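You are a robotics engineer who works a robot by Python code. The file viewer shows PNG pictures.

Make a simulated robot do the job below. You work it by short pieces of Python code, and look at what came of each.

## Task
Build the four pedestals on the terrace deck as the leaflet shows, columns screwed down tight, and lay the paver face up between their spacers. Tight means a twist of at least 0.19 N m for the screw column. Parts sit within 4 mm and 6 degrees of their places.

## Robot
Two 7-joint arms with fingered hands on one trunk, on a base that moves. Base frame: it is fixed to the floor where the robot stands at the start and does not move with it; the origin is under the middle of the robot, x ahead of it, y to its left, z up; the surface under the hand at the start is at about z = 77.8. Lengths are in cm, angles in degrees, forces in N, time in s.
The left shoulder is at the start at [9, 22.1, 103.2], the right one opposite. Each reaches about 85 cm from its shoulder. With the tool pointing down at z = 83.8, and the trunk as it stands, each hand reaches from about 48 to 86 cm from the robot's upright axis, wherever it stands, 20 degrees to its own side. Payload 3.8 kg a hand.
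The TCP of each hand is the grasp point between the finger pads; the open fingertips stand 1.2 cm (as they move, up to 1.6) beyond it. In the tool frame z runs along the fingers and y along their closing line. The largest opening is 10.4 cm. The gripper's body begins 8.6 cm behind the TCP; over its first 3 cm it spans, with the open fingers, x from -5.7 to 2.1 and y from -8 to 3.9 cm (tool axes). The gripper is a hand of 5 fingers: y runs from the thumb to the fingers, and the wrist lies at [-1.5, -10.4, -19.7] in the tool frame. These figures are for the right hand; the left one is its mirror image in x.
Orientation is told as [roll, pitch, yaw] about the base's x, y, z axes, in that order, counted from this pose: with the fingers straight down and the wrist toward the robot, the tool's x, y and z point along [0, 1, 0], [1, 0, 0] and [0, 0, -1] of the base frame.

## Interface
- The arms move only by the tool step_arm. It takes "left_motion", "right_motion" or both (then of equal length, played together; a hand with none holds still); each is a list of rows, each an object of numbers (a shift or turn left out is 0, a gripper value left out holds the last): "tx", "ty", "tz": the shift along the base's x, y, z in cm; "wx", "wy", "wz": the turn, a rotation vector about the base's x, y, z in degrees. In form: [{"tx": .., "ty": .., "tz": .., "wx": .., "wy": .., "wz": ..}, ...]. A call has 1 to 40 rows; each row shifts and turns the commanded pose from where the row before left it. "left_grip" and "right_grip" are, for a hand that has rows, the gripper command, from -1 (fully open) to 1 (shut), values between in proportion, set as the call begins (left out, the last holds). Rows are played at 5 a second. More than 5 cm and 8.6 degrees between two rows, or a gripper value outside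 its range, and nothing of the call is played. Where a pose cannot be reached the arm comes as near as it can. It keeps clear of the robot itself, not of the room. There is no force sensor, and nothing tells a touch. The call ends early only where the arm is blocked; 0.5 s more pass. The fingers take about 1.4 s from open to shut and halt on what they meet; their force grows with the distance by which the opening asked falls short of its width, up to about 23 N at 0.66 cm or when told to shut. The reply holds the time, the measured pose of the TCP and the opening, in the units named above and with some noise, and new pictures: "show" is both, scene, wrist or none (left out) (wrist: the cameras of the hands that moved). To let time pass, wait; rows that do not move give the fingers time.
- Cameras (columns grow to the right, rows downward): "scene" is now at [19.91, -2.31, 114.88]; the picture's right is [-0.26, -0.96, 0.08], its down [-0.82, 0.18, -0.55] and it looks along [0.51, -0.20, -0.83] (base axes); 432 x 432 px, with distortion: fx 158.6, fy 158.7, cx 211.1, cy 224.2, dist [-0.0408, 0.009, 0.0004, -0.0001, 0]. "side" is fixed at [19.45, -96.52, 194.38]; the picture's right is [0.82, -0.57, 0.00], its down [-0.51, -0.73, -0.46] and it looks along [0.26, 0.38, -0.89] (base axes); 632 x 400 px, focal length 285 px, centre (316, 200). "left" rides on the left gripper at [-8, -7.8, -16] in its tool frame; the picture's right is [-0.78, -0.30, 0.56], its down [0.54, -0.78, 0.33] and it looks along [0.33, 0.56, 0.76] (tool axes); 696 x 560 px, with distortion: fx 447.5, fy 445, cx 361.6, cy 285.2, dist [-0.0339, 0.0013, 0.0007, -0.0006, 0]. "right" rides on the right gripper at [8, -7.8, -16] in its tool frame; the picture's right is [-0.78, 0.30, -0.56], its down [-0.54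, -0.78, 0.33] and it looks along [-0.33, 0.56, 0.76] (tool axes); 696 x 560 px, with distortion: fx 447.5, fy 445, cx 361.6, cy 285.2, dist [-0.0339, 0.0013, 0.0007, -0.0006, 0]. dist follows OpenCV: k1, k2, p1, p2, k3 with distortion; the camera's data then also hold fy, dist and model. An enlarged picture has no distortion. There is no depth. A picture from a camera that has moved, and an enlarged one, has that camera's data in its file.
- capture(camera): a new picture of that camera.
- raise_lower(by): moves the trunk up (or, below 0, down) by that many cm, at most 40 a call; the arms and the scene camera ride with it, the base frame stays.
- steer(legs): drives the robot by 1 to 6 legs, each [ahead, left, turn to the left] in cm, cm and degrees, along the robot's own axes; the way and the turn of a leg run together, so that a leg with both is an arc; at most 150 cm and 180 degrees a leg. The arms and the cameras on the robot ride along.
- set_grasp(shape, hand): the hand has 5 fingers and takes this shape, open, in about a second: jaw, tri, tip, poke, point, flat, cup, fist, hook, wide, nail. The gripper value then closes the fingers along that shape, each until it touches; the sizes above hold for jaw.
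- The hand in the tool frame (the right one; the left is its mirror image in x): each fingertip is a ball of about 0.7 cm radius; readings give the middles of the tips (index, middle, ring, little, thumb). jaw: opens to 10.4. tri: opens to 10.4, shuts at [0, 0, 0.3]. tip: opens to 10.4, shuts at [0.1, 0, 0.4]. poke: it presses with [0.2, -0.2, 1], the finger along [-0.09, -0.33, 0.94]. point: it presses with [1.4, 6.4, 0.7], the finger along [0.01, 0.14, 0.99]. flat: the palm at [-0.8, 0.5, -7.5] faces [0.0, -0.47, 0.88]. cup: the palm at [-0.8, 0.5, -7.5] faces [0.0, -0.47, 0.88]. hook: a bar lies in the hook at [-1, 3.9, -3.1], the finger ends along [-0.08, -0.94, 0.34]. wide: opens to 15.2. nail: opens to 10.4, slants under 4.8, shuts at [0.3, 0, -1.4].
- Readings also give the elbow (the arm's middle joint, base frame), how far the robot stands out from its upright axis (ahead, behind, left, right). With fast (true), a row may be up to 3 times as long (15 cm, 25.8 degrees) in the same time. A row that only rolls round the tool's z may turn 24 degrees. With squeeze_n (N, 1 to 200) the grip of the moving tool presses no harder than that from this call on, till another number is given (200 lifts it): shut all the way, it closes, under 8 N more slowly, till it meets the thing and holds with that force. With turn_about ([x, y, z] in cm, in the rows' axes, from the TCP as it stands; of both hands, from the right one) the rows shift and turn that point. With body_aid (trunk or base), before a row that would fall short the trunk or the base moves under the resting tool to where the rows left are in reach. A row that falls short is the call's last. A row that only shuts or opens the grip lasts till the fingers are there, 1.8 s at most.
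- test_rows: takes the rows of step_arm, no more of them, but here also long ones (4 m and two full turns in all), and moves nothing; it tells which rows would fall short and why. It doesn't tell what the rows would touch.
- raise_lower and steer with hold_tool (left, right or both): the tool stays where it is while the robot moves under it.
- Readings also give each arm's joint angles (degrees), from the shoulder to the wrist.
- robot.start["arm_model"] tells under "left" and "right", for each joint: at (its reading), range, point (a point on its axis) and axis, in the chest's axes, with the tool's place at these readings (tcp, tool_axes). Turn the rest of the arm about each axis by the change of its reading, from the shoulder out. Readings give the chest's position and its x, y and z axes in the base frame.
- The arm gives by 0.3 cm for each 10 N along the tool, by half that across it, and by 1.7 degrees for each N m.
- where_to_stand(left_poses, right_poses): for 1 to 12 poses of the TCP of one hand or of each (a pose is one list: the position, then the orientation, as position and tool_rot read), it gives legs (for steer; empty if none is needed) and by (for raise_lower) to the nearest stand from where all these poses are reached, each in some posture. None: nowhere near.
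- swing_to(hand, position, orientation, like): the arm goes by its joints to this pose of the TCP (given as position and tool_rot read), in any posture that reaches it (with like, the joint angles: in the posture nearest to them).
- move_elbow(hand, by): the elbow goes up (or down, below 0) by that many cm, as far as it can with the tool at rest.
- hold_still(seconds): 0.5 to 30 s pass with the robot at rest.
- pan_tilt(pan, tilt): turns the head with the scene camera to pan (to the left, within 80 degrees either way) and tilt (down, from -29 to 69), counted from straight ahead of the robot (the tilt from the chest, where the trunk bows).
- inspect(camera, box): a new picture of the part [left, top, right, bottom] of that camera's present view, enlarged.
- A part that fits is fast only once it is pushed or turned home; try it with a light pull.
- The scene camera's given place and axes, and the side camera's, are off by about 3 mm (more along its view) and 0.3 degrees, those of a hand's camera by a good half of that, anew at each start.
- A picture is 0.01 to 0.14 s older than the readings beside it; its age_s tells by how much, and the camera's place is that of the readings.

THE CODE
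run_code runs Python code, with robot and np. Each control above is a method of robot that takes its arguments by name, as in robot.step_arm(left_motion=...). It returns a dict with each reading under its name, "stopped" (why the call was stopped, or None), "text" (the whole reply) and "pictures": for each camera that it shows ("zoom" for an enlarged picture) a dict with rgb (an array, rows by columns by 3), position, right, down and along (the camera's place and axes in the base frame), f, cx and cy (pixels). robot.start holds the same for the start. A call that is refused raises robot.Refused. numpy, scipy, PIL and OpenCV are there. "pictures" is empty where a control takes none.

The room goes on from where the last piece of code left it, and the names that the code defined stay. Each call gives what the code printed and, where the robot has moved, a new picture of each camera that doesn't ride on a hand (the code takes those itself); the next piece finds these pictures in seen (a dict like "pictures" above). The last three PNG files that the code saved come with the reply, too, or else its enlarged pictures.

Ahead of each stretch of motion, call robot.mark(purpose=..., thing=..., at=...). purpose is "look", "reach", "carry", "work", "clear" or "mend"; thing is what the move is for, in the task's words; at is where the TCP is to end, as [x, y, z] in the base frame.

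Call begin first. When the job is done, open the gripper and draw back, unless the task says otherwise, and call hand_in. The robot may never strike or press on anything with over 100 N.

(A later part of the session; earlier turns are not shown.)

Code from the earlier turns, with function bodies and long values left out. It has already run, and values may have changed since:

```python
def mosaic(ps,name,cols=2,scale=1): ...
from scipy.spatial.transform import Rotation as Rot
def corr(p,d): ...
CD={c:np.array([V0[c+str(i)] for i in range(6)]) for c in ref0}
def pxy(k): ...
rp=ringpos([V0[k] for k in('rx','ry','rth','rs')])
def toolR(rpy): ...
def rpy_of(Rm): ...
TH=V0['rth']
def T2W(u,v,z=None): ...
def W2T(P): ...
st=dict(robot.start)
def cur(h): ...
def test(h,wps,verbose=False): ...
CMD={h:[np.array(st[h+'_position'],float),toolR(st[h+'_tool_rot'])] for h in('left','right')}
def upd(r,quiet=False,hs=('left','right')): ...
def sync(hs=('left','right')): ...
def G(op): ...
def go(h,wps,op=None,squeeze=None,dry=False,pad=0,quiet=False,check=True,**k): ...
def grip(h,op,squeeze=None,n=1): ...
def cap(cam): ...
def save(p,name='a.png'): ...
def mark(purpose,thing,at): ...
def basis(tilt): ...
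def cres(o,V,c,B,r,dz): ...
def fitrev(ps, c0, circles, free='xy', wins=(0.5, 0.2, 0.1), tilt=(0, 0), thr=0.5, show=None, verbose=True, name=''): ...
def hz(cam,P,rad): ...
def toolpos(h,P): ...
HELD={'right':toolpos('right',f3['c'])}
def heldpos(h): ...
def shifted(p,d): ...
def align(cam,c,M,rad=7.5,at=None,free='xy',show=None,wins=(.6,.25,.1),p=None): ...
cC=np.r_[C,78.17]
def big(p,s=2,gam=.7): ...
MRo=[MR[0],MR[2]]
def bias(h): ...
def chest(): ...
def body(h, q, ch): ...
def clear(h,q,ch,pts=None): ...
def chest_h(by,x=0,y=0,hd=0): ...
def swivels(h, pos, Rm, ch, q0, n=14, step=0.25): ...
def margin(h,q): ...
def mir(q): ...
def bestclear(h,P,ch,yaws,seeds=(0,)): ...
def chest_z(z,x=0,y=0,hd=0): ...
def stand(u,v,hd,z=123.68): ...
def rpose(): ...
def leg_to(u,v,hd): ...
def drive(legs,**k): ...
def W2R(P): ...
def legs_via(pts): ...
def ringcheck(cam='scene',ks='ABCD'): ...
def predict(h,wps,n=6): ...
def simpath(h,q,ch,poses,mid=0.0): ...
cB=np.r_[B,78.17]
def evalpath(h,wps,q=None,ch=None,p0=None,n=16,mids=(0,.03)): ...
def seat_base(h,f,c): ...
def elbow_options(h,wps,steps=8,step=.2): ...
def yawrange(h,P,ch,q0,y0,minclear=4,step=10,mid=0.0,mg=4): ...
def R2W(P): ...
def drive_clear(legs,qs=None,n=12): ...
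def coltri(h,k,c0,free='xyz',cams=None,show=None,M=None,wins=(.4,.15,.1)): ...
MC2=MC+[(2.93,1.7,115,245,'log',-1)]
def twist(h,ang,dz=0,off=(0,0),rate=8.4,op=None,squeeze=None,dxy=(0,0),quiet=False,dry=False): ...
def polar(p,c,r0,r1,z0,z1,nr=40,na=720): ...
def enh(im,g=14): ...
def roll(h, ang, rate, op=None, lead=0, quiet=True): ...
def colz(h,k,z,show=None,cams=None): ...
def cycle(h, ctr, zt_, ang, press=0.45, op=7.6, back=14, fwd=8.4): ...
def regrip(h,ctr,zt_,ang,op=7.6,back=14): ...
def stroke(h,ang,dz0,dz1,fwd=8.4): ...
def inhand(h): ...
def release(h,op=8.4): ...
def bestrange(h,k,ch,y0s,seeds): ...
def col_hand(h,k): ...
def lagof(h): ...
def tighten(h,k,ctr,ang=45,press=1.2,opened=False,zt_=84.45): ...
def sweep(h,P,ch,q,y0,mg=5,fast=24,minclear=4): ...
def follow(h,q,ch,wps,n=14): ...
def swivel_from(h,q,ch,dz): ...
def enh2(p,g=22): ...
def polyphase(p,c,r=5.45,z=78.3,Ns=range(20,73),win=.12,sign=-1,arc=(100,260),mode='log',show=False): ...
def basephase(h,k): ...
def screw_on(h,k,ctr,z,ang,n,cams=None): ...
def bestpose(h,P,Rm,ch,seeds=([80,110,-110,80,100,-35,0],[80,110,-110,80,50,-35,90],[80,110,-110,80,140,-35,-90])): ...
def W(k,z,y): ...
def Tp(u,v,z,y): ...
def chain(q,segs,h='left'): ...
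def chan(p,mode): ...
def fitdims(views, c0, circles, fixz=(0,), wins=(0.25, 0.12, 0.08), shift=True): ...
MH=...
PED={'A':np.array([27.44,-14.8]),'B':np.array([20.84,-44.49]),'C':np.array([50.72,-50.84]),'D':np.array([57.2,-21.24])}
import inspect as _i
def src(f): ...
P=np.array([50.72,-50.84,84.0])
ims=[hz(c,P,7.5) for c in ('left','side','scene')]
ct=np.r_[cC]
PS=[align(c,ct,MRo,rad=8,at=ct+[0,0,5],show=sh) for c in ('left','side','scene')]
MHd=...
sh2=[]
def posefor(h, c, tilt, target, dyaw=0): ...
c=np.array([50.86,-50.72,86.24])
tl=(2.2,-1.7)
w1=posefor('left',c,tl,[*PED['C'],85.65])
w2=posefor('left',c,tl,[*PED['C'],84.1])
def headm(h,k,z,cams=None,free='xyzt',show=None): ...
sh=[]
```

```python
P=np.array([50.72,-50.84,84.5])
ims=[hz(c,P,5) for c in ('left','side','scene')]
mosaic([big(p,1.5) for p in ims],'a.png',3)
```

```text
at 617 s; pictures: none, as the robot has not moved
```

View /workdir/runs/start0/a.png

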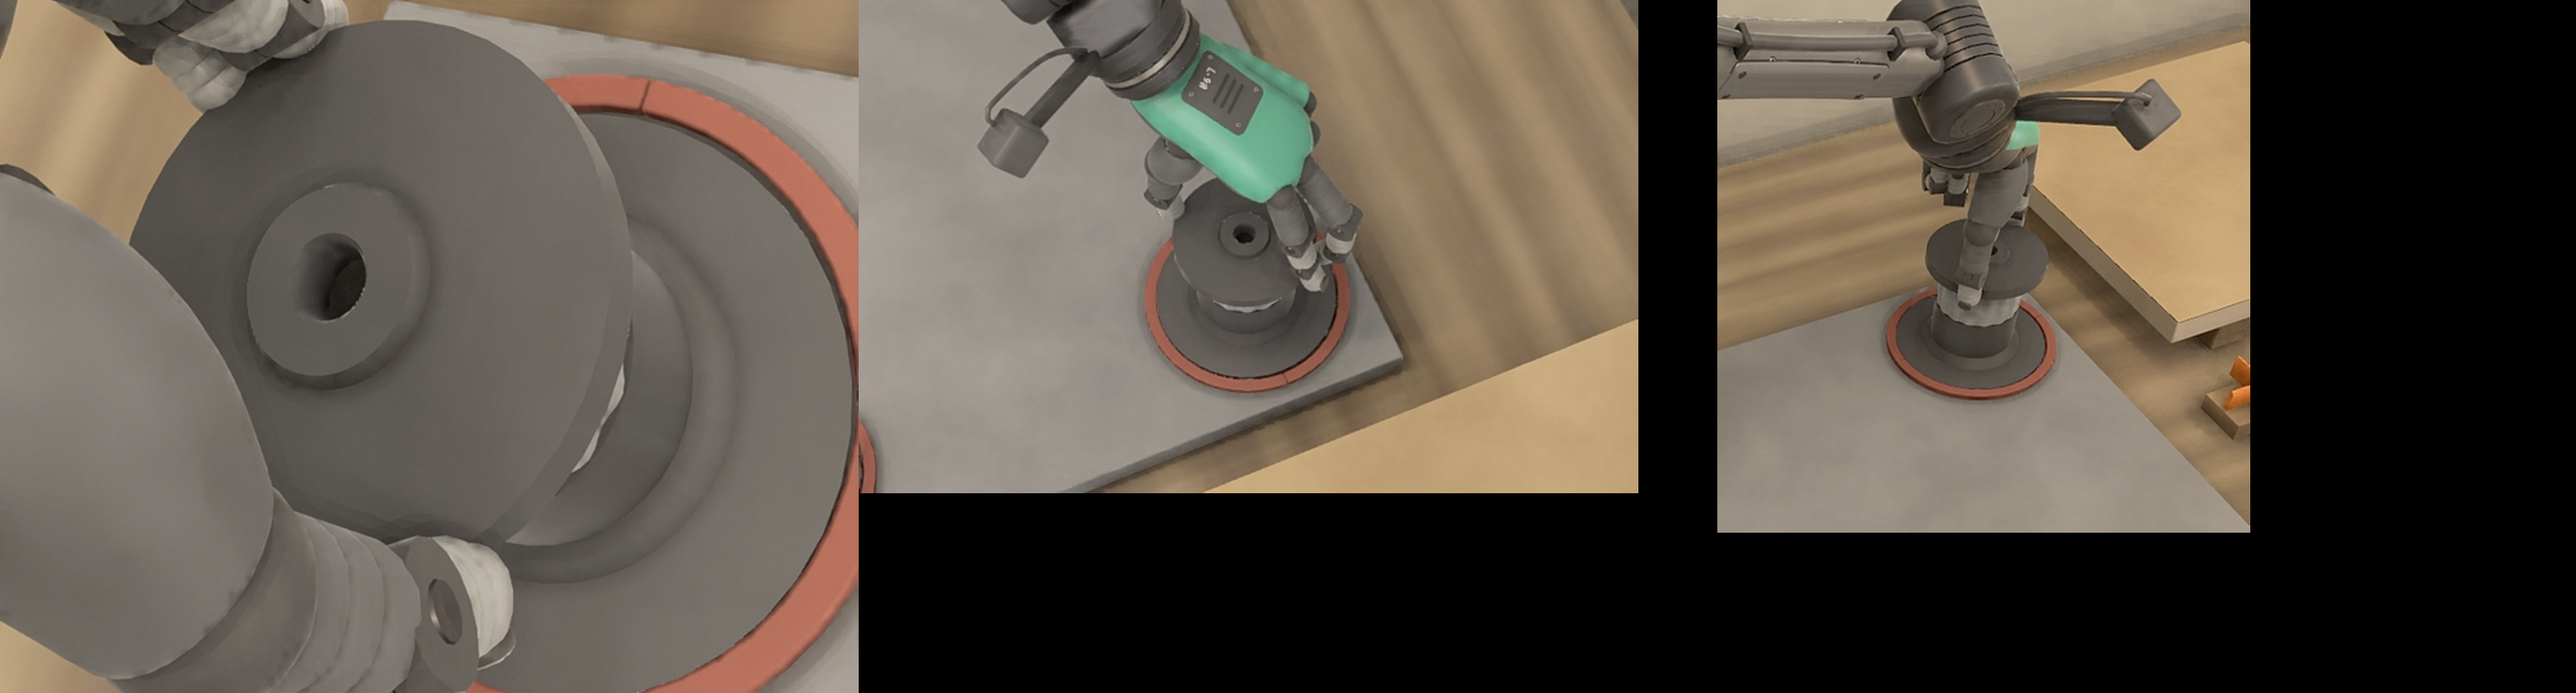

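```python
p,Rm=CMD['left']
mark('work','head',p-[0,0,.25])
go('left',[list(p-[0,0,.25])],v=.5,pad=1)
sh=[];f=headm('left','C',84.2,show=sh);mosaic(sh,'c.png',3)
print(st['left_fingertips'])
```

```text
left [50.58, -50.66, 86.27] [-2.5, -1.1, -57.4] open 7.89 cmd [ 50.58 -50.6   85.91] [ -2.6  -0.9 -57.2] t 617.5
head xyzt [ 50.68 -50.8   84.29] [-0.3 -0.3] 20/20:0.007 13/20:-0.017 31/39:0.006 33/34:0.018 20/29:-0.031 14/21:-0.020 40/40:-0.012 29/35:0.017 17/17:-0.029 31/32:0.002 11/16:0.030 9/14:-0.041
[[-0.86, 4.98, 0.5], [0.92, 4.82, 0.42], [2.5, -0.4, -6.5], [3.64, -0.5, -7.07], [0.02, -4.32, 0.23]]
at 618 s; pictures: scene, side
```

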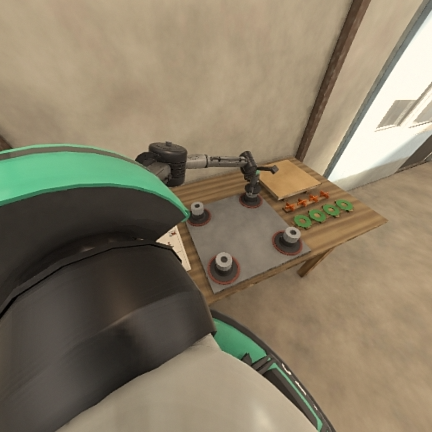

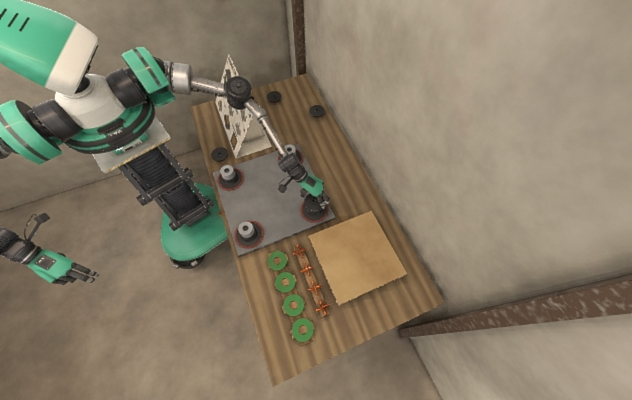

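```python
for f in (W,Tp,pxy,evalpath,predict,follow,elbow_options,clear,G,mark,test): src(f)
print(HP if 'HP' in globals() else None)
print(evalpath('left',[W('C',93,-45),W('h2',92,10),W('h2',78,10)]))
```

```text
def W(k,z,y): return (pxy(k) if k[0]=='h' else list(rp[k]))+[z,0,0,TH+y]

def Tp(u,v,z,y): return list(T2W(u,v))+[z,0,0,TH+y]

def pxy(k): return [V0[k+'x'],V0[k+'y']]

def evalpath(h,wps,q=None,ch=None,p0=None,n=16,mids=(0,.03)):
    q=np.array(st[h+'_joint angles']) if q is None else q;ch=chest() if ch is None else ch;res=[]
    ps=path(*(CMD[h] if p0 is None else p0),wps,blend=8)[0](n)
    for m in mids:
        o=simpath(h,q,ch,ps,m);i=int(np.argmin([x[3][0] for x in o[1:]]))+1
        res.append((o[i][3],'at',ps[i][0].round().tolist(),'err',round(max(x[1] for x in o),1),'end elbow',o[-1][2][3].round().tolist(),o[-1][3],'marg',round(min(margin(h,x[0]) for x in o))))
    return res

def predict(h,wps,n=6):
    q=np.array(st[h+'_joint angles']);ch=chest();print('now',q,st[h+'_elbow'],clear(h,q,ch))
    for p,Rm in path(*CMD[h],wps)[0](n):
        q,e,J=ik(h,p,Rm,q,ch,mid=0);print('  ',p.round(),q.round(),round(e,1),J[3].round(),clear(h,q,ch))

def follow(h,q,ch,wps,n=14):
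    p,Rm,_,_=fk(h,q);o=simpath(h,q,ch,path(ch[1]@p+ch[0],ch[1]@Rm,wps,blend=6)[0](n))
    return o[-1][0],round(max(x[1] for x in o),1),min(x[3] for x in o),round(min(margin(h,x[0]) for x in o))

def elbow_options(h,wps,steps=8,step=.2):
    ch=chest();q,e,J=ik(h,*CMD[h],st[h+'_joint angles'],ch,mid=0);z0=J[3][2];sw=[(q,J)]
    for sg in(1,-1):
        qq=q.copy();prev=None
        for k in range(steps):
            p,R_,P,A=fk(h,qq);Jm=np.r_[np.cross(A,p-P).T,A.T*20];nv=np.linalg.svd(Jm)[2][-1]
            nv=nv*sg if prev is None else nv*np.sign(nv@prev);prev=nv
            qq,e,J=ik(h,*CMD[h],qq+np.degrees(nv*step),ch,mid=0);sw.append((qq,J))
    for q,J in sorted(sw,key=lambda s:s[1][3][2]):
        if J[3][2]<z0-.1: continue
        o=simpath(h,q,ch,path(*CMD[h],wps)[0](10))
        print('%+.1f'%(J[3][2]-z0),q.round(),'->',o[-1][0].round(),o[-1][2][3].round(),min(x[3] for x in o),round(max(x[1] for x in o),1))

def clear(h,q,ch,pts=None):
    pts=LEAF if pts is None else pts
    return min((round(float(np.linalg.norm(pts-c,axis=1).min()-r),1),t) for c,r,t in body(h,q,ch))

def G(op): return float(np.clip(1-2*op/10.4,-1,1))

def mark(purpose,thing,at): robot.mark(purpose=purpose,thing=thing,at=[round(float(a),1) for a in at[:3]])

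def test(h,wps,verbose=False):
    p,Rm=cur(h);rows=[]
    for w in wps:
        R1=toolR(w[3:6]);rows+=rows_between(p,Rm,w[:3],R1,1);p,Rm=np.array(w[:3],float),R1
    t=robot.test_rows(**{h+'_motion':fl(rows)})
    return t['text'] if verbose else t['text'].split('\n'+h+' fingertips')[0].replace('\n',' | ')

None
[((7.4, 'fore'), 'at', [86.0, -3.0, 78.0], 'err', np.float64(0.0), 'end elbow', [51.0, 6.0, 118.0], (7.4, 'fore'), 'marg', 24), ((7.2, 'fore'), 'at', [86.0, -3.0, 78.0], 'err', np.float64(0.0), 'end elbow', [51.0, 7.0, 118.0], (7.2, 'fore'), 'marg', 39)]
at 618 s; pictures: none, as the robot has not moved
```

```python
mark('clear','head',W('C',93,-45))
release('left',10.4)
mark('reach','head',W('h2',78,10))
go('left',[W('C',93.5,-45),W('h2',93,10),W('h2',82,10)],v=4,blend=4)
p=hz('left',np.r_[pxy('h2'),77.8],7);sh=[]
f=fitrev(p,np.r_[pxy('h2'),76.2],MH,'xy',wins=(.8,.3,.1),show=sh,name='h2 hand')
ps=[hz(c,np.r_[pxy('h2'),77.8],7) for c in ('side','scene')]
g=headm('left','C',84.28,cams=('side','scene'),show=sh)
mosaic(sh+[q['rgb'] for q in ps],'a.png',3)
print(pxy('h2'),st['left_elbow'],clear('left',np.array(st['left_joint angles']),chest()))
```

```text
left [50.68, -50.66, 86.28] [-2.4, -0.8, -57.4] open 9.87 cmd [ 50.58 -50.6   86.27] [ -2.6  -0.9 -57.2] t 618.8
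   wrist sprang back by 0.0
left [86.23, -2.79, 81.82] [0.2, -0.1, -2.5] open 9.7 cmd [86.19 -2.68 82.  ] [ 0.   0.  -2.2] t 623.8
h2 hand xy [86.3  -2.69 76.2 ]  31/34:-0.011 38/38:-0.029 40/40:0.004 35/35:-0.006 22/26:-0.038
head xyzt [ 50.66 -50.73  84.24] [ 0.2 -0.3] 43/43:-0.000 13/15:-0.031 40/40:-0.006 34/35:-0.012 22/22:0.001 36/36:-0.007 38/38:0.002 32/32:-0.009
[np.float64(86.19099143285598), np.float64(-2.6786965904084554)] [51.6, 8.84, 121.59] (10.3, 'fore')
at 629 s; pictures: scene, side
```

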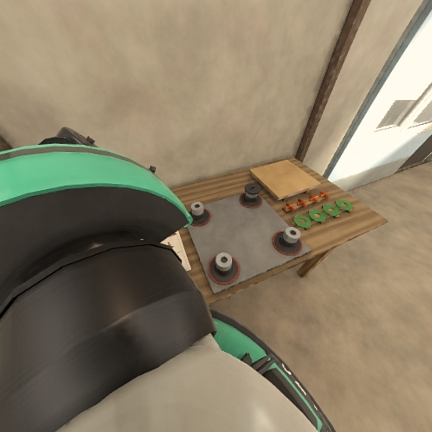

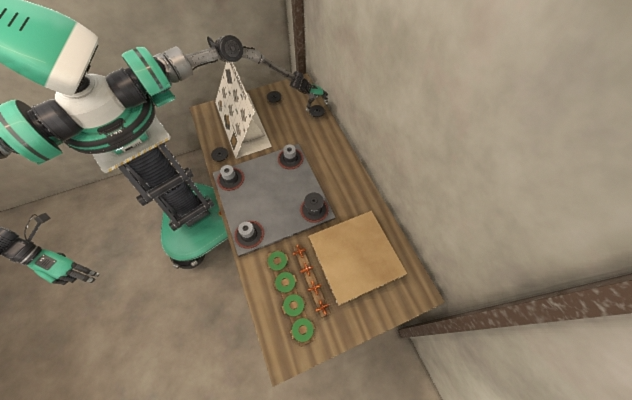

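View /workdir/runs/start0/a.png

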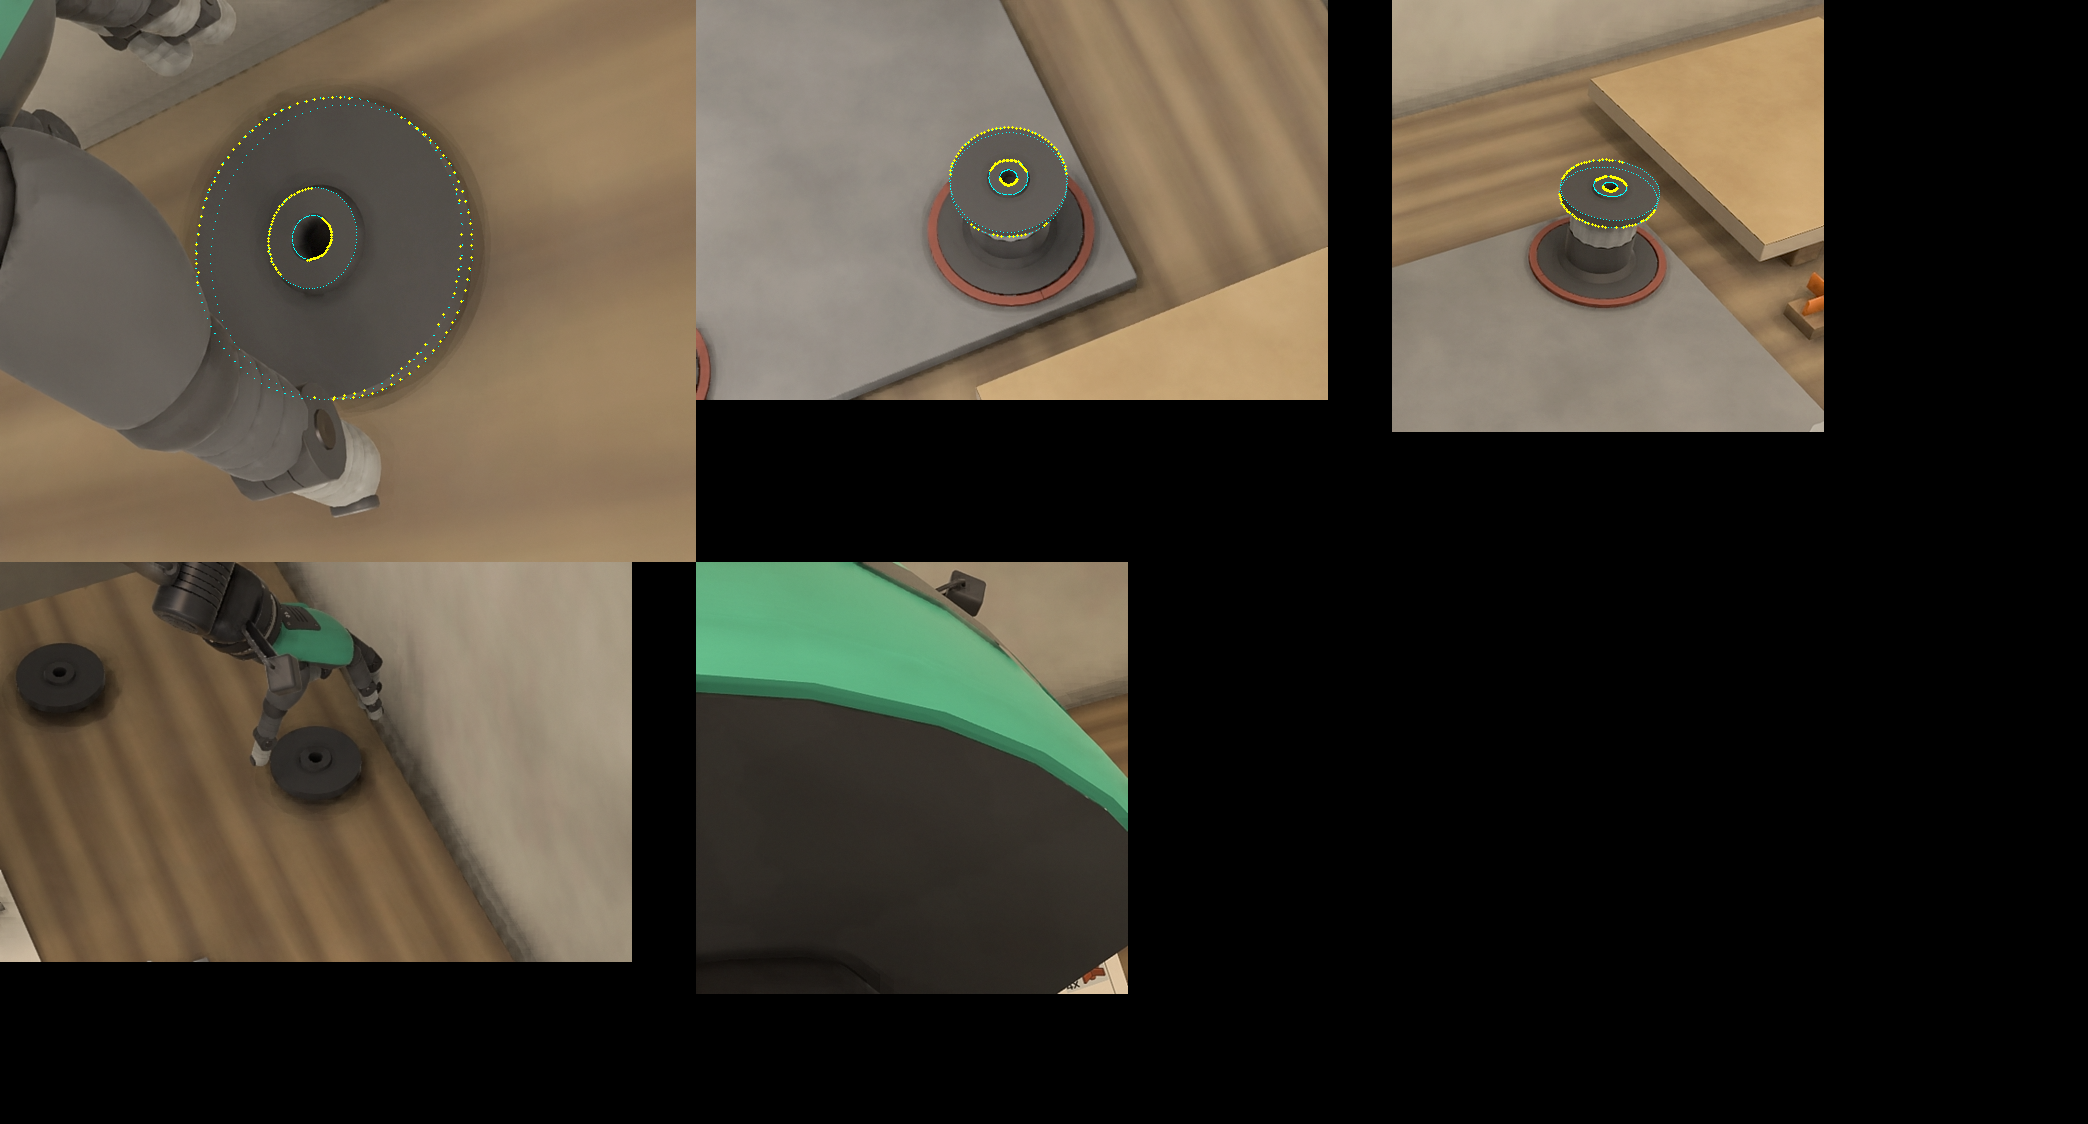

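```python
print(W2T(np.array(pxy('h2'))) if True else 0)
pl=corr(cap('left'),CD['left']);save(big(pl,1.5),'a.png')
p,Rm=cur('left')
tips=np.array(st['left_fingertips']);print([W2T((p+Rm@t)[:2]).round(2) for t in tips])
q=hz('side',np.r_[T2W(46,38),80],8);save(big(q,2),'b.png')
```

```text
[39.72706918 39.41822321]
[array([45.64, 39.5 ]), array([45.39, 41.15]), array([38.65, 41.66]), array([38.39, 42.72]), array([33.86, 38.23])]
at 633 s; pictures: a.png, b.png
```

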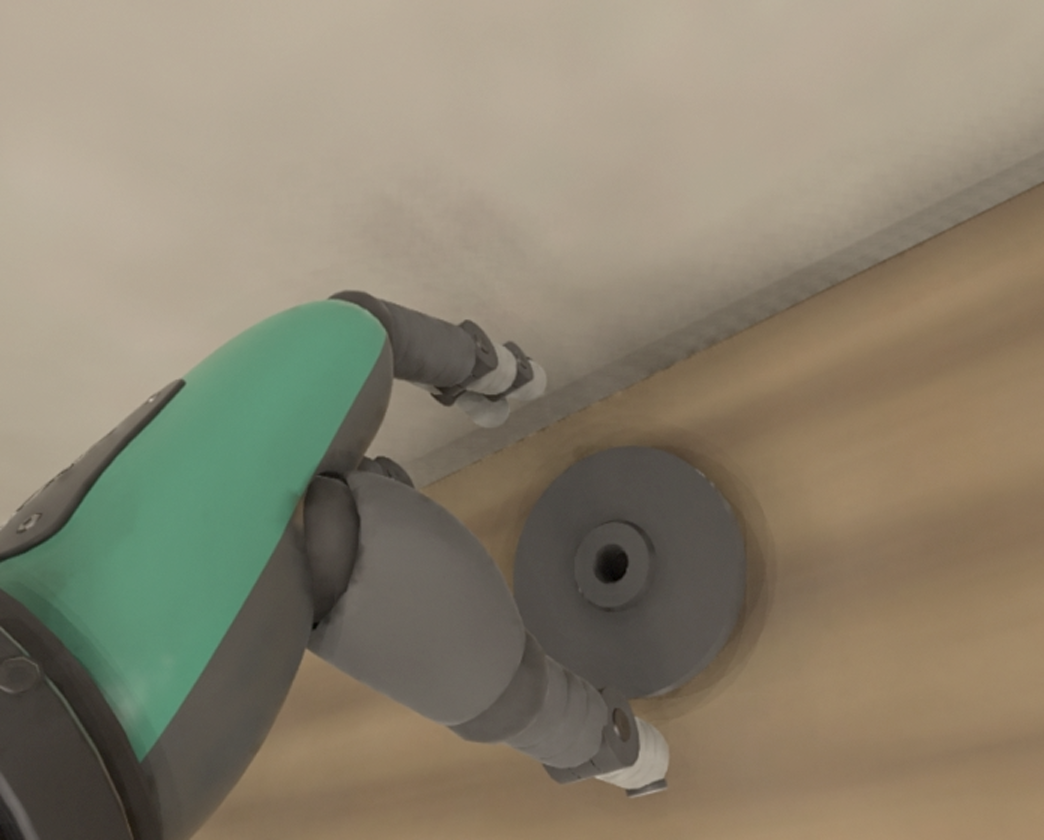

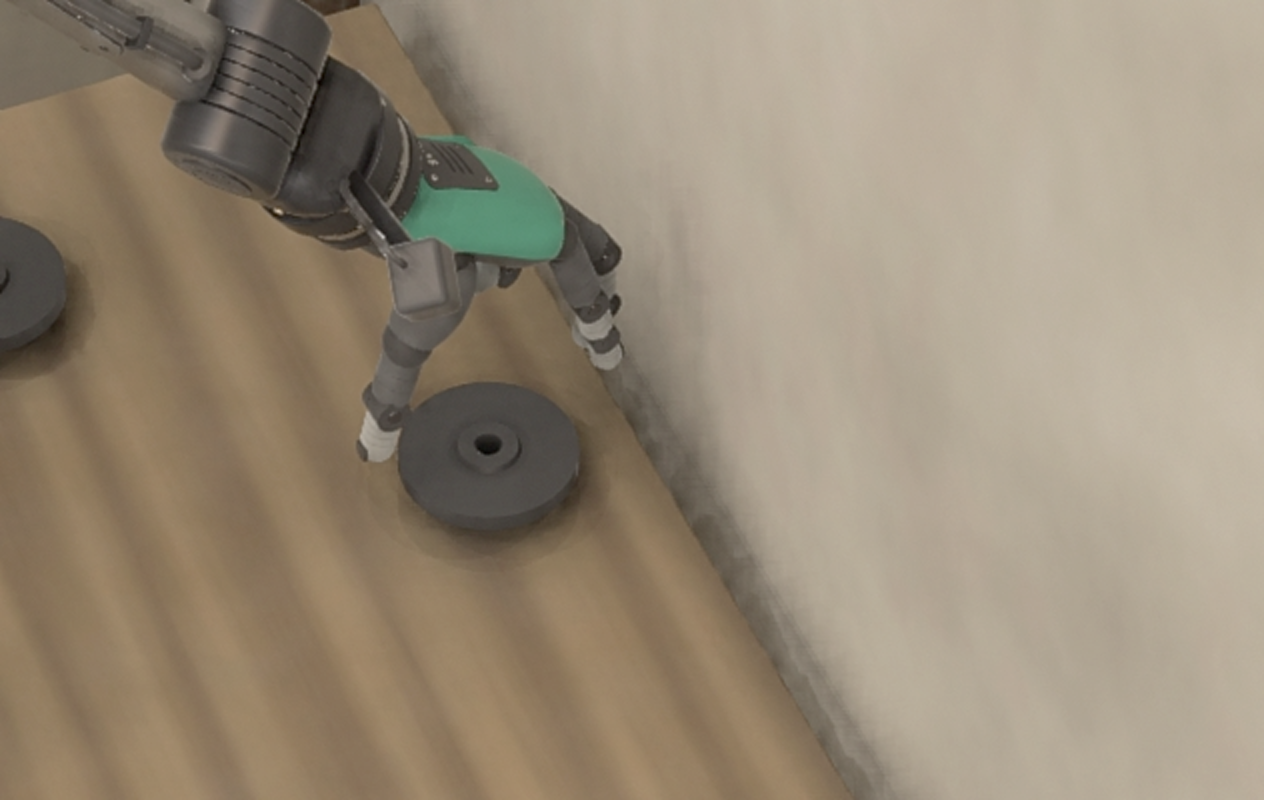

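```python
def headgrip(h,c,z=78.0,off=(.05,.3)):
    p,Rm=CMD[h];b=np.array(st[h+'_position'])-p
    t=np.r_[c[:2],z]-Rm@[off[0],off[1],0];t[:2]-=.5*b[:2]
    go(h,[list(t)],v=2,acc=.8)
    grip(h,0,squeeze=10,n=6)
headgrip('left',f['c'])
p=hz('left',np.r_[pxy('h2'),77.8],6);sh=[]
f=fitrev(p,f['c'],MH,'xy',wins=(.5,.2,.1),show=sh,name='h2 hand')
pp,Rm=cur('left');HELD['left']=Rm.T@(f['c']-pp);print(HELD['left'])
mosaic(sh,'a.png',1)
```

```text
left [86.06, -2.65, 78.07] [0.1, -0.1, -2.5] open 9.7 cmd [85.98 -2.68 78.  ] [ 0.   0.  -2.2] t 636.2
left [86.06, -2.65, 78.06] [0.2, -0.1, -2.4] open 7.69 cmd [85.98 -2.68 78.  ] [ 0.   0.  -2.2] t 638.7
 tips [[-0.86, 4.69, 0.34], [0.96, 4.65, 0.42], [2.43, -0.6, -6.33], [3.64, -0.81, -6.97], [0.01, -4.53, 0.31]]
h2 hand xy [86.26 -2.67 76.2 ]  19/23:-0.012 31/33:-0.011 38/40:0.007 35/35:0.001 25/27:-0.028
[-0.01596737  0.19706927  1.86030238]
at 639 s; pictures: scene, side, a.png
```

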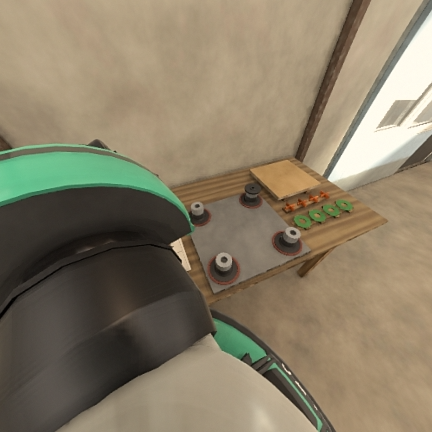

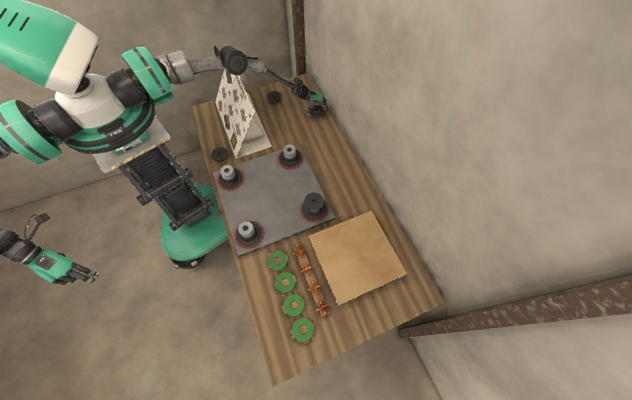

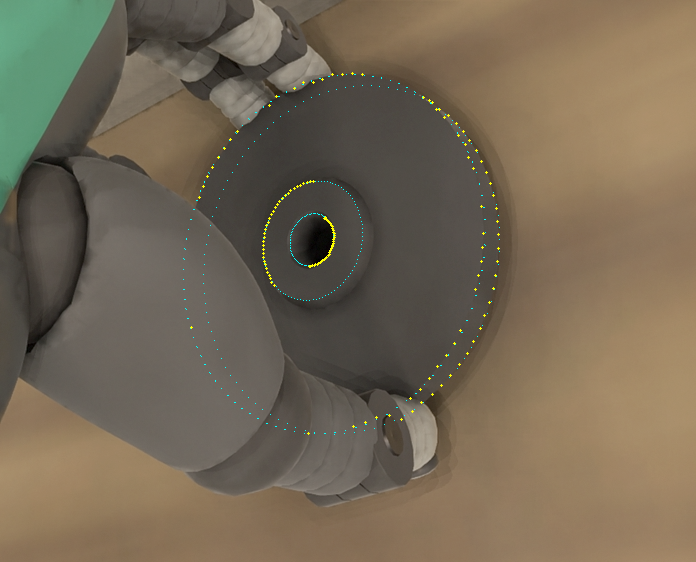

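```python
def overp(h,k,z,yawT):
    Rm=toolR([0,0,TH+yawT]);return list(np.r_[PED[k],z]-Rm@HELD[h])+[0,0,TH+yawT]
for yb in (-130,-110,-90):
    wps=[W('h2',93,10),Tp(20,8,98,-70 if yb==-130 else yb/2),W('B',94,yb),overp('left','B',86.2,yb)]
    print(yb,evalpath('left',wps))
    go('left',wps,v=4,blend=5,dry=True)
```

```text
-130 [((9.2, 'elbow'), 'at', [21.0, -44.0, 88.0], 'err', np.float64(0.0), 'end elbow', [44.0, -11.0, 117.0], (9.2, 'elbow'), 'marg', 23), ((6.5, 'elbow'), 'at', [21.0, -44.0, 88.0], 'err', np.float64(0.0), 'end elbow', [44.0, -10.0, 114.0], (6.5, 'elbow'), 'marg', 26)]
30 rows: every row is in reach
left fingertips at the last pose, as now bent (base frame): [[16.9, -46.5, 87.7], [17.9, -47.9, 87.7], [23.0, -45.9, 94.4], [23.9, -46.7, 95.0], [24.6, -41.6, 87.8]]
-110 [((8.5, 'elbow'), 'at', [21.0, -44.0, 88.0], 'err', np.float64(0.0), 'end elbow', [45.0, -10.0, 117.0], (8.5, 'elbow'), 'marg', 23), ((5.8, 'elbow'), 'at', [21.0, -44.0, 88.0], 'err', np.float64(0.0), 'end elbow', [45.0, -9.0, 114.0], (5.8, 'elbow'), 'marg', 26)]
29 rows: every row is in reach
left fingertips at the last pose, as now bent (base frame): [[17.8, -47.8, 87.7], [19.3, -48.9, 87.7], [23.4, -45.2, 94.4], [24.5, -45.6, 95.0], [23.4, -40.6, 87.8]]
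-90 [((8.3, 'elbow'), 'at', [21.0, -44.0, 88.0], 'err', np.float64(0.0), 'end elbow', [45.0, -10.0, 117.0], (8.3, 'elbow'), 'marg', 23), ((5.5, 'elbow'), 'at', [21.0, -44.0, 88.0], 'err', np.float64(0.0), 'end elbow', [44.0, -9.0, 114.0], (5.5, 'elbow'), 'marg', 26)]
29 rows: every row is in reach
left fingertips at the last pose, as now bent (base frame): [[19.1, -48.7, 87.7], [20.8, -49.1, 87.7], [23.4, -44.3, 94.4], [24.7, -44.3, 95.0], [21.9, -40.0, 87.8]]
at 639 s; pictures: scene, side
```

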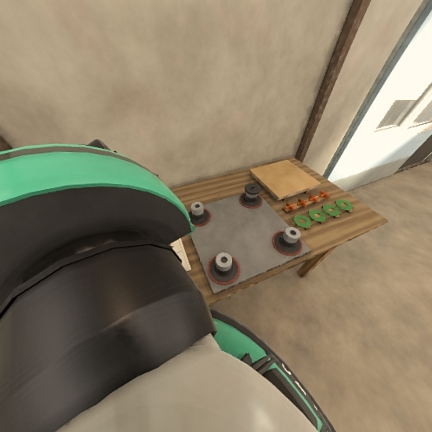

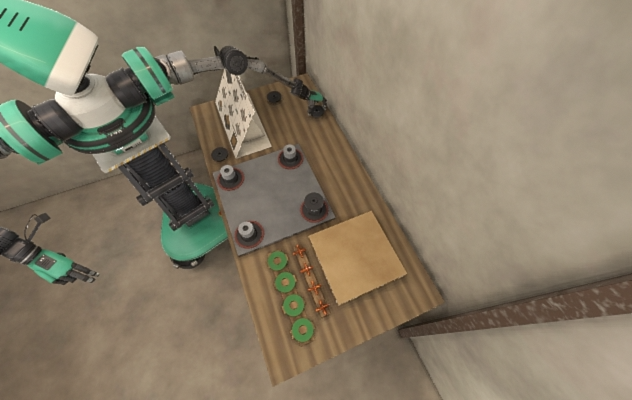

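```python
wps=[list(CMD['left'][0]+[0,0,4])+[0,0,TH+10],Tp(36,37,94,10),Tp(20,8,98,-55),W('B',94,-110),overp('left','B',86.1,-110)]
mark('carry','head',overp('left','B',84.25,-110))
go('left',wps,v=4,blend=5,pad=1)
print(st['left_elbow'],clear('left',np.array(st['left_joint angles']),chest()))
sh=[];f=headm('left','B',86.1,show=sh);mosaic(sh,'a.png',3)
print(PED['B'],heldpos('left'))
```

```text
left [20.89, -44.32, 88.15] [0.0, -0.2, -122.2] open 7.64 cmd [ 20.96 -44.33  87.96] [   0.     0.  -122.2] t 644.9
[44.78, -8.83, 114.94] (6.5, 'elbow')
head xyzt [ 20.92 -44.38  86.15] [0.4 1.6] 10/22:0.053 13/29:-0.050 19/40:-0.054 9/32:0.068 7/8:-0.016 17/22:-0.007 31/36:-0.008 24/26:-0.006 18/19:0.006 40/40:0.012 34/35:-0.012
[ 20.84 -44.49] [ 20.7680153  -44.48374391  86.29039685]
at 645 s; pictures: scene, side
```

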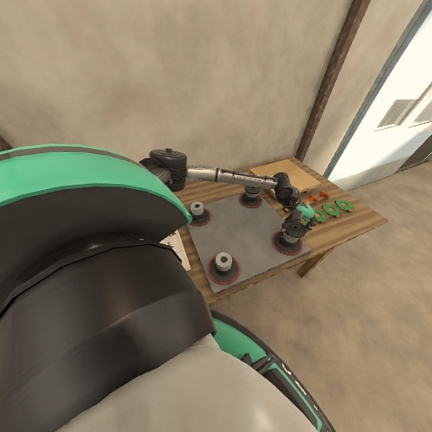

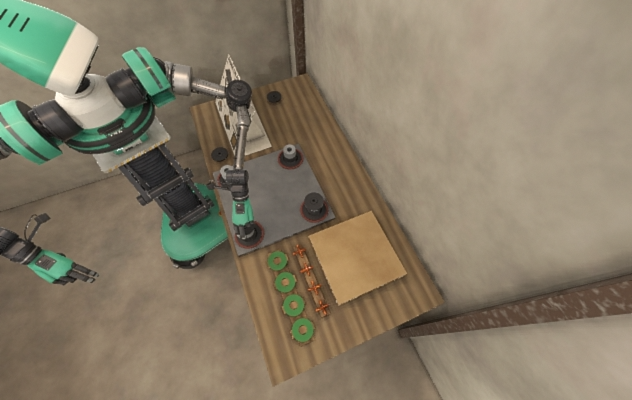

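View /workdir/runs/start0/a.png

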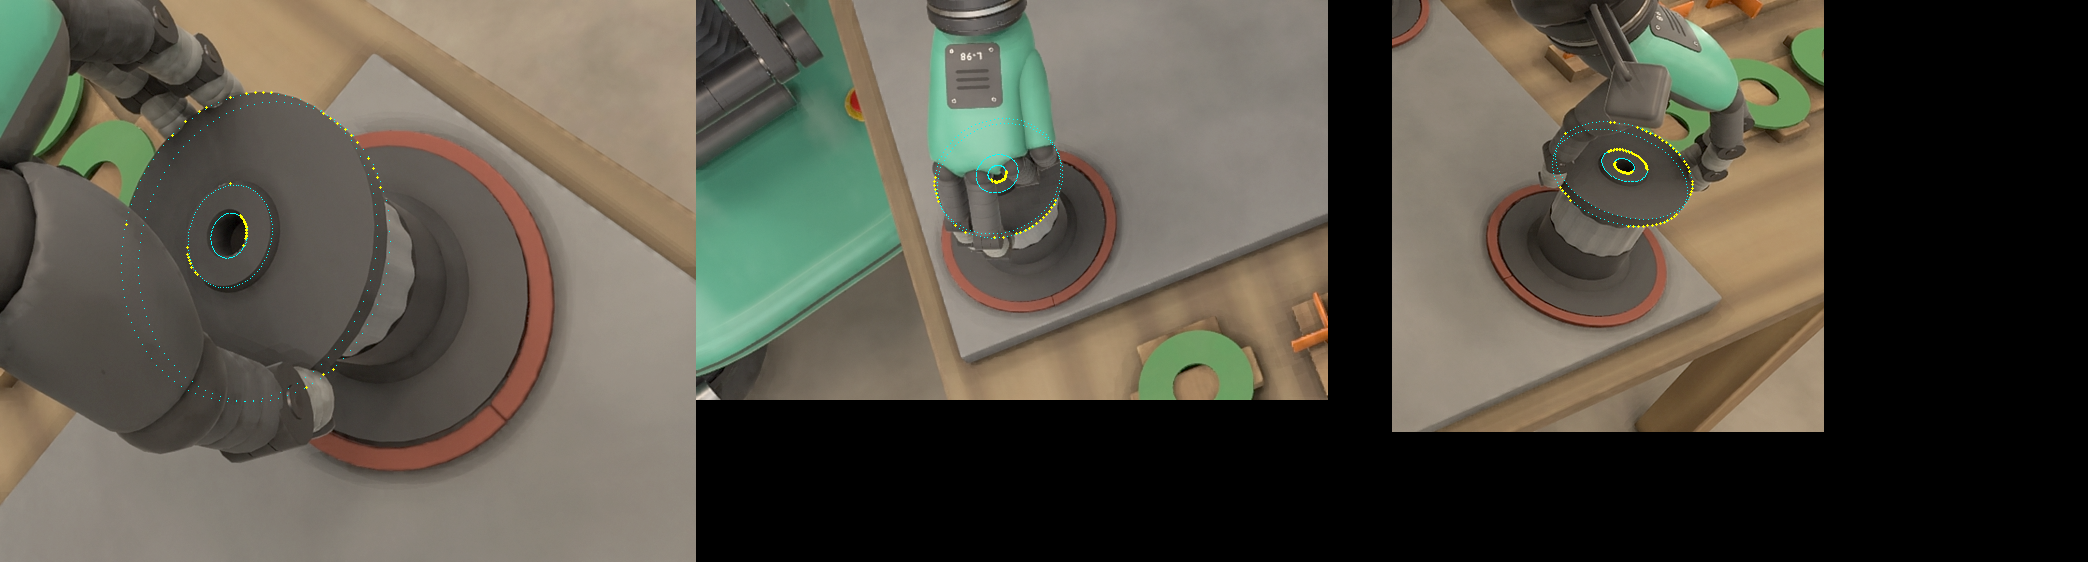

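```python
for p in f['ps']:
    fitrev(p,np.r_[PED['B'],86.2],MHd,'xy',wins=(.4,.15,.1),name='z86.2')
fitrev(f['ps'][0],np.r_[PED['B'],86.2],MHd,'xyzt',wins=(.4,.15,.1),name='left')
fitrev(f['ps'][1:],np.r_[PED['B'],86.2],MHd,'xyzt',wins=(.4,.15,.1),name='side scene')
p=hz('left',np.r_[PED['B'],84],8);g=fitrev(p,np.r_[PED['B'],86.2],MHd,'xyzt',wins=(.4,.15,.1),name='left raw')
pp,Rm=cur('left');print(Rm.T@(g['c']-pp))
r=fitrev(p,cB,MRo,'xyz',name='ring raw')
for p in f['ps']:
    fitrev(p,np.r_[PED['B'],80.34],[MC2[2]],'xy',wins=(.3,.15,.1),name='knurl')
print(cB,rp['B'])
```

```text
z86.2 xy [ 20.95 -44.43  86.2 ]  16/23:-0.012 25/32:-0.037 40/40:-0.002 33/35:-0.002
z86.2 xy [ 20.98 -44.41  86.2 ]  8/8:0.010 18/23:0.004 33/36:-0.004
z86.2 xy [ 20.94 -44.33  86.2 ]  20/23:-0.001 14/20:-0.039 39/39:-0.003 35/35:-0.007
left xyzt [ 20.92 -44.5   86.1 ] [0.2 1.2] 22/24:-0.002 29/32:-0.003 40/40:0.008 33/35:0.009
side scene xyzt [ 20.91 -44.38  86.14] [0.2 1.6] 7/8:-0.019 17/24:-0.002 31/35:-0.005 23/25:0.005 17/19:-0.008 40/40:0.000 35/35:-0.002
left raw xyzt [ 21.1  -44.61  86.1 ] [0.1 1. ] 19/23:-0.000 30/32:-0.005 40/40:0.006 34/35:0.005
[0.33378306 0.12103241 2.05141919]
ring raw xyz [ 21.13 -44.56  78.25]  11/18:-0.014 43/43:0.002
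knurl xy [ 20.85 -44.56  80.34]  30/33:0.001
knurl xy [ 20.85 -44.44  80.34]  27/27:0.000
knurl xy [ 20.84 -44.52  80.34]  29/31:0.003
[ 20.95219379 -44.4669808   78.17      ] [ 20.95219379 -44.4669808 ]
at 645 s; pictures: 1207_zoom.png
```

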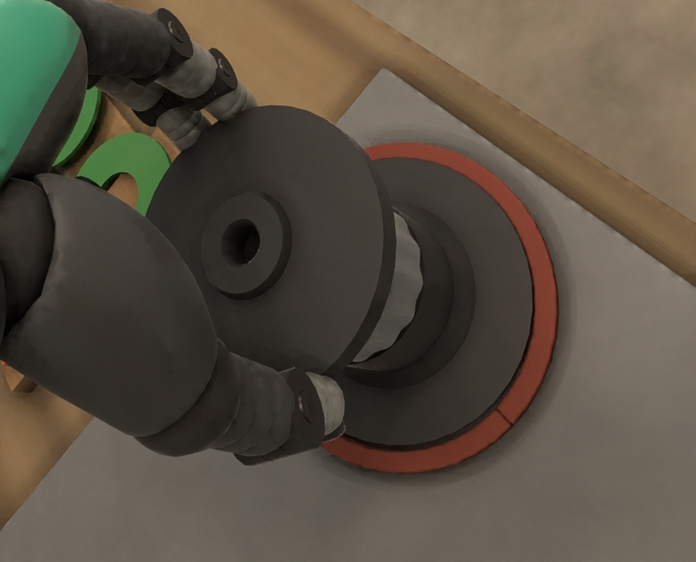

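```python
def sethead(h,k,c,tl,xy=None):
    xy=PED[k] if xy is None else xy
    w1=posefor(h,c,tl,[*xy,85.65]);w2=posefor(h,c,tl,[*xy,83.92])
    mark('carry','head',w2[:3])
    go(h,[list(w1),list(w2)],v=0.7,acc=.5,blend=.3,pad=1)
    sh=[];f=headm(h,k,84.25,show=sh);mosaic(sh,'c.png',3);return f
f=sethead('left','B',[20.92,-44.42,86.13],(.2,1.4),(20.85,-44.5))
```

```text
left [20.88, -44.48, 86.06] [1.4, 0.5, -122.4] open 7.59 cmd [ 20.84 -44.41  85.75] [   1.3    0.6 -122.2] t 646.1
head xyzt [ 20.94 -44.56  84.33] [-1.6 -1. ] 13/21:-0.017 17/29:-0.035 40/40:-0.011 32/35:0.007 5/6:-0.003 13/17:-0.010 25/28:-0.006 6/13:-0.049 33/34:0.007 22/34:0.043 5/18:-0.059
at 646 s; pictures: scene, side
```

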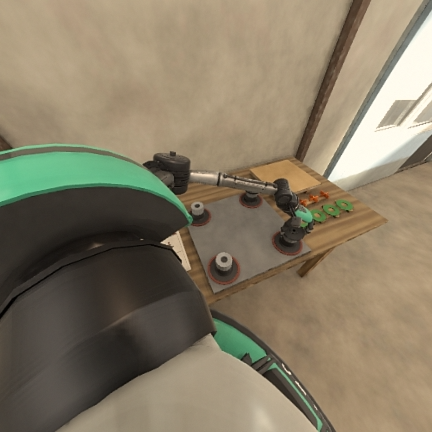

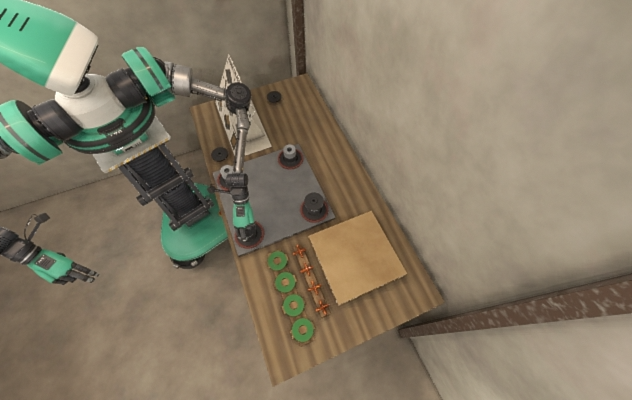

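```python
for p in f['ps']: fitrev(p,np.r_[PED['B'],84.25],MHd,'xyzt',wins=(.3,.15,.1),name='single')
print(W2T(np.array(pxy('h3'))),st['left_joint angles'],st['left_elbow'])
for y in (90,100,110,120):
    wps=[W('B',95,-110),Tp(24,10,100,-40),Tp(28,45,100,70),W('h3',94,y),W('h3',78,y)]
    print(y,evalpath('left',wps,n=24))
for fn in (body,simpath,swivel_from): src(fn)
```

```text
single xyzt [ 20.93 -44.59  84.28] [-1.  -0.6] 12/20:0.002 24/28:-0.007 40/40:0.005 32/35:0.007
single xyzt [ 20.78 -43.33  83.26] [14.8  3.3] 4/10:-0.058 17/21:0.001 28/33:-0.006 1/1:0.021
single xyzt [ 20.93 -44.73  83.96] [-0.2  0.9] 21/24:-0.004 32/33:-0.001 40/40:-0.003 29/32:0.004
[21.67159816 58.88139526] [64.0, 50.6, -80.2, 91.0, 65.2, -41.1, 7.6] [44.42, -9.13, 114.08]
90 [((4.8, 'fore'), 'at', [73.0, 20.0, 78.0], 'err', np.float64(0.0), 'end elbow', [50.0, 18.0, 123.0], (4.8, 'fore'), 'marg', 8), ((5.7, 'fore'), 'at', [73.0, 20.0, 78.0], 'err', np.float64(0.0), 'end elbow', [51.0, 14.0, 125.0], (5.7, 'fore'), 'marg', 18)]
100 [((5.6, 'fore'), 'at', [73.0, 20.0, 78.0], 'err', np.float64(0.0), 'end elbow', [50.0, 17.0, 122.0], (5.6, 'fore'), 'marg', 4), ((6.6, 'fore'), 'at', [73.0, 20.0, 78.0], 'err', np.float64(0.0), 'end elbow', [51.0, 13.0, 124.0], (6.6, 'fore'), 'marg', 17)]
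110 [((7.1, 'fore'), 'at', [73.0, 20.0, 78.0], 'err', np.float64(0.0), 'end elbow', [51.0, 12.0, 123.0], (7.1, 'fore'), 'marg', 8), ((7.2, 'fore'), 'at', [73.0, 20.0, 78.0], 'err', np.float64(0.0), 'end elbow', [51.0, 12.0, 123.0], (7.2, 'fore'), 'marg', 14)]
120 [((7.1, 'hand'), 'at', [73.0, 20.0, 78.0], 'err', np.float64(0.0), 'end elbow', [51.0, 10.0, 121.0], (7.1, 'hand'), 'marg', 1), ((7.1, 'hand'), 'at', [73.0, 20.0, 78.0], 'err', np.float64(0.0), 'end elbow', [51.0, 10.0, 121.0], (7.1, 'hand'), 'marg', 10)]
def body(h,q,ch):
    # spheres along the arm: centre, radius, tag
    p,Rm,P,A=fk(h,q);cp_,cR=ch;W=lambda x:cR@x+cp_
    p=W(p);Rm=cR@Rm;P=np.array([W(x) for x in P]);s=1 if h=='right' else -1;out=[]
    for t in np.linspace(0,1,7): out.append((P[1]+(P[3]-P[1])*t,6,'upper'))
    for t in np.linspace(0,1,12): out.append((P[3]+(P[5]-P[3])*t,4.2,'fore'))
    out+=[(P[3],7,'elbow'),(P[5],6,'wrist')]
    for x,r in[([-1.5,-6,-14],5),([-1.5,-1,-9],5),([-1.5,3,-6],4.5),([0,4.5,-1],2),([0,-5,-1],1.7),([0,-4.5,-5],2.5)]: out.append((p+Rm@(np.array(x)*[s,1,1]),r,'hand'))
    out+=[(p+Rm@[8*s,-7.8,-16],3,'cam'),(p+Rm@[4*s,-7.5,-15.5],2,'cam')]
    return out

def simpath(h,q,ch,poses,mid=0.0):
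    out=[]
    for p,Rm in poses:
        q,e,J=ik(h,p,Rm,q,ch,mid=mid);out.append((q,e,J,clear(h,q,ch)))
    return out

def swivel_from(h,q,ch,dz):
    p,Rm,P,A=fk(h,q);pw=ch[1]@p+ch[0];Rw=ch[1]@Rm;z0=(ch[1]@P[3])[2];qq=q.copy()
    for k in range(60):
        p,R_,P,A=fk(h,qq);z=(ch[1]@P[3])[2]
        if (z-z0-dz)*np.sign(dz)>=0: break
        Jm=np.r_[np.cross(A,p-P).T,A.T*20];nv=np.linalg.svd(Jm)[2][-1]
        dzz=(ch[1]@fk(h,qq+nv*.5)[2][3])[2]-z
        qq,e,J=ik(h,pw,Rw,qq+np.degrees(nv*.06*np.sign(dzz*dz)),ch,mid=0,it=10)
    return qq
at 646 s; pictures: none, as the robot has not moved
```

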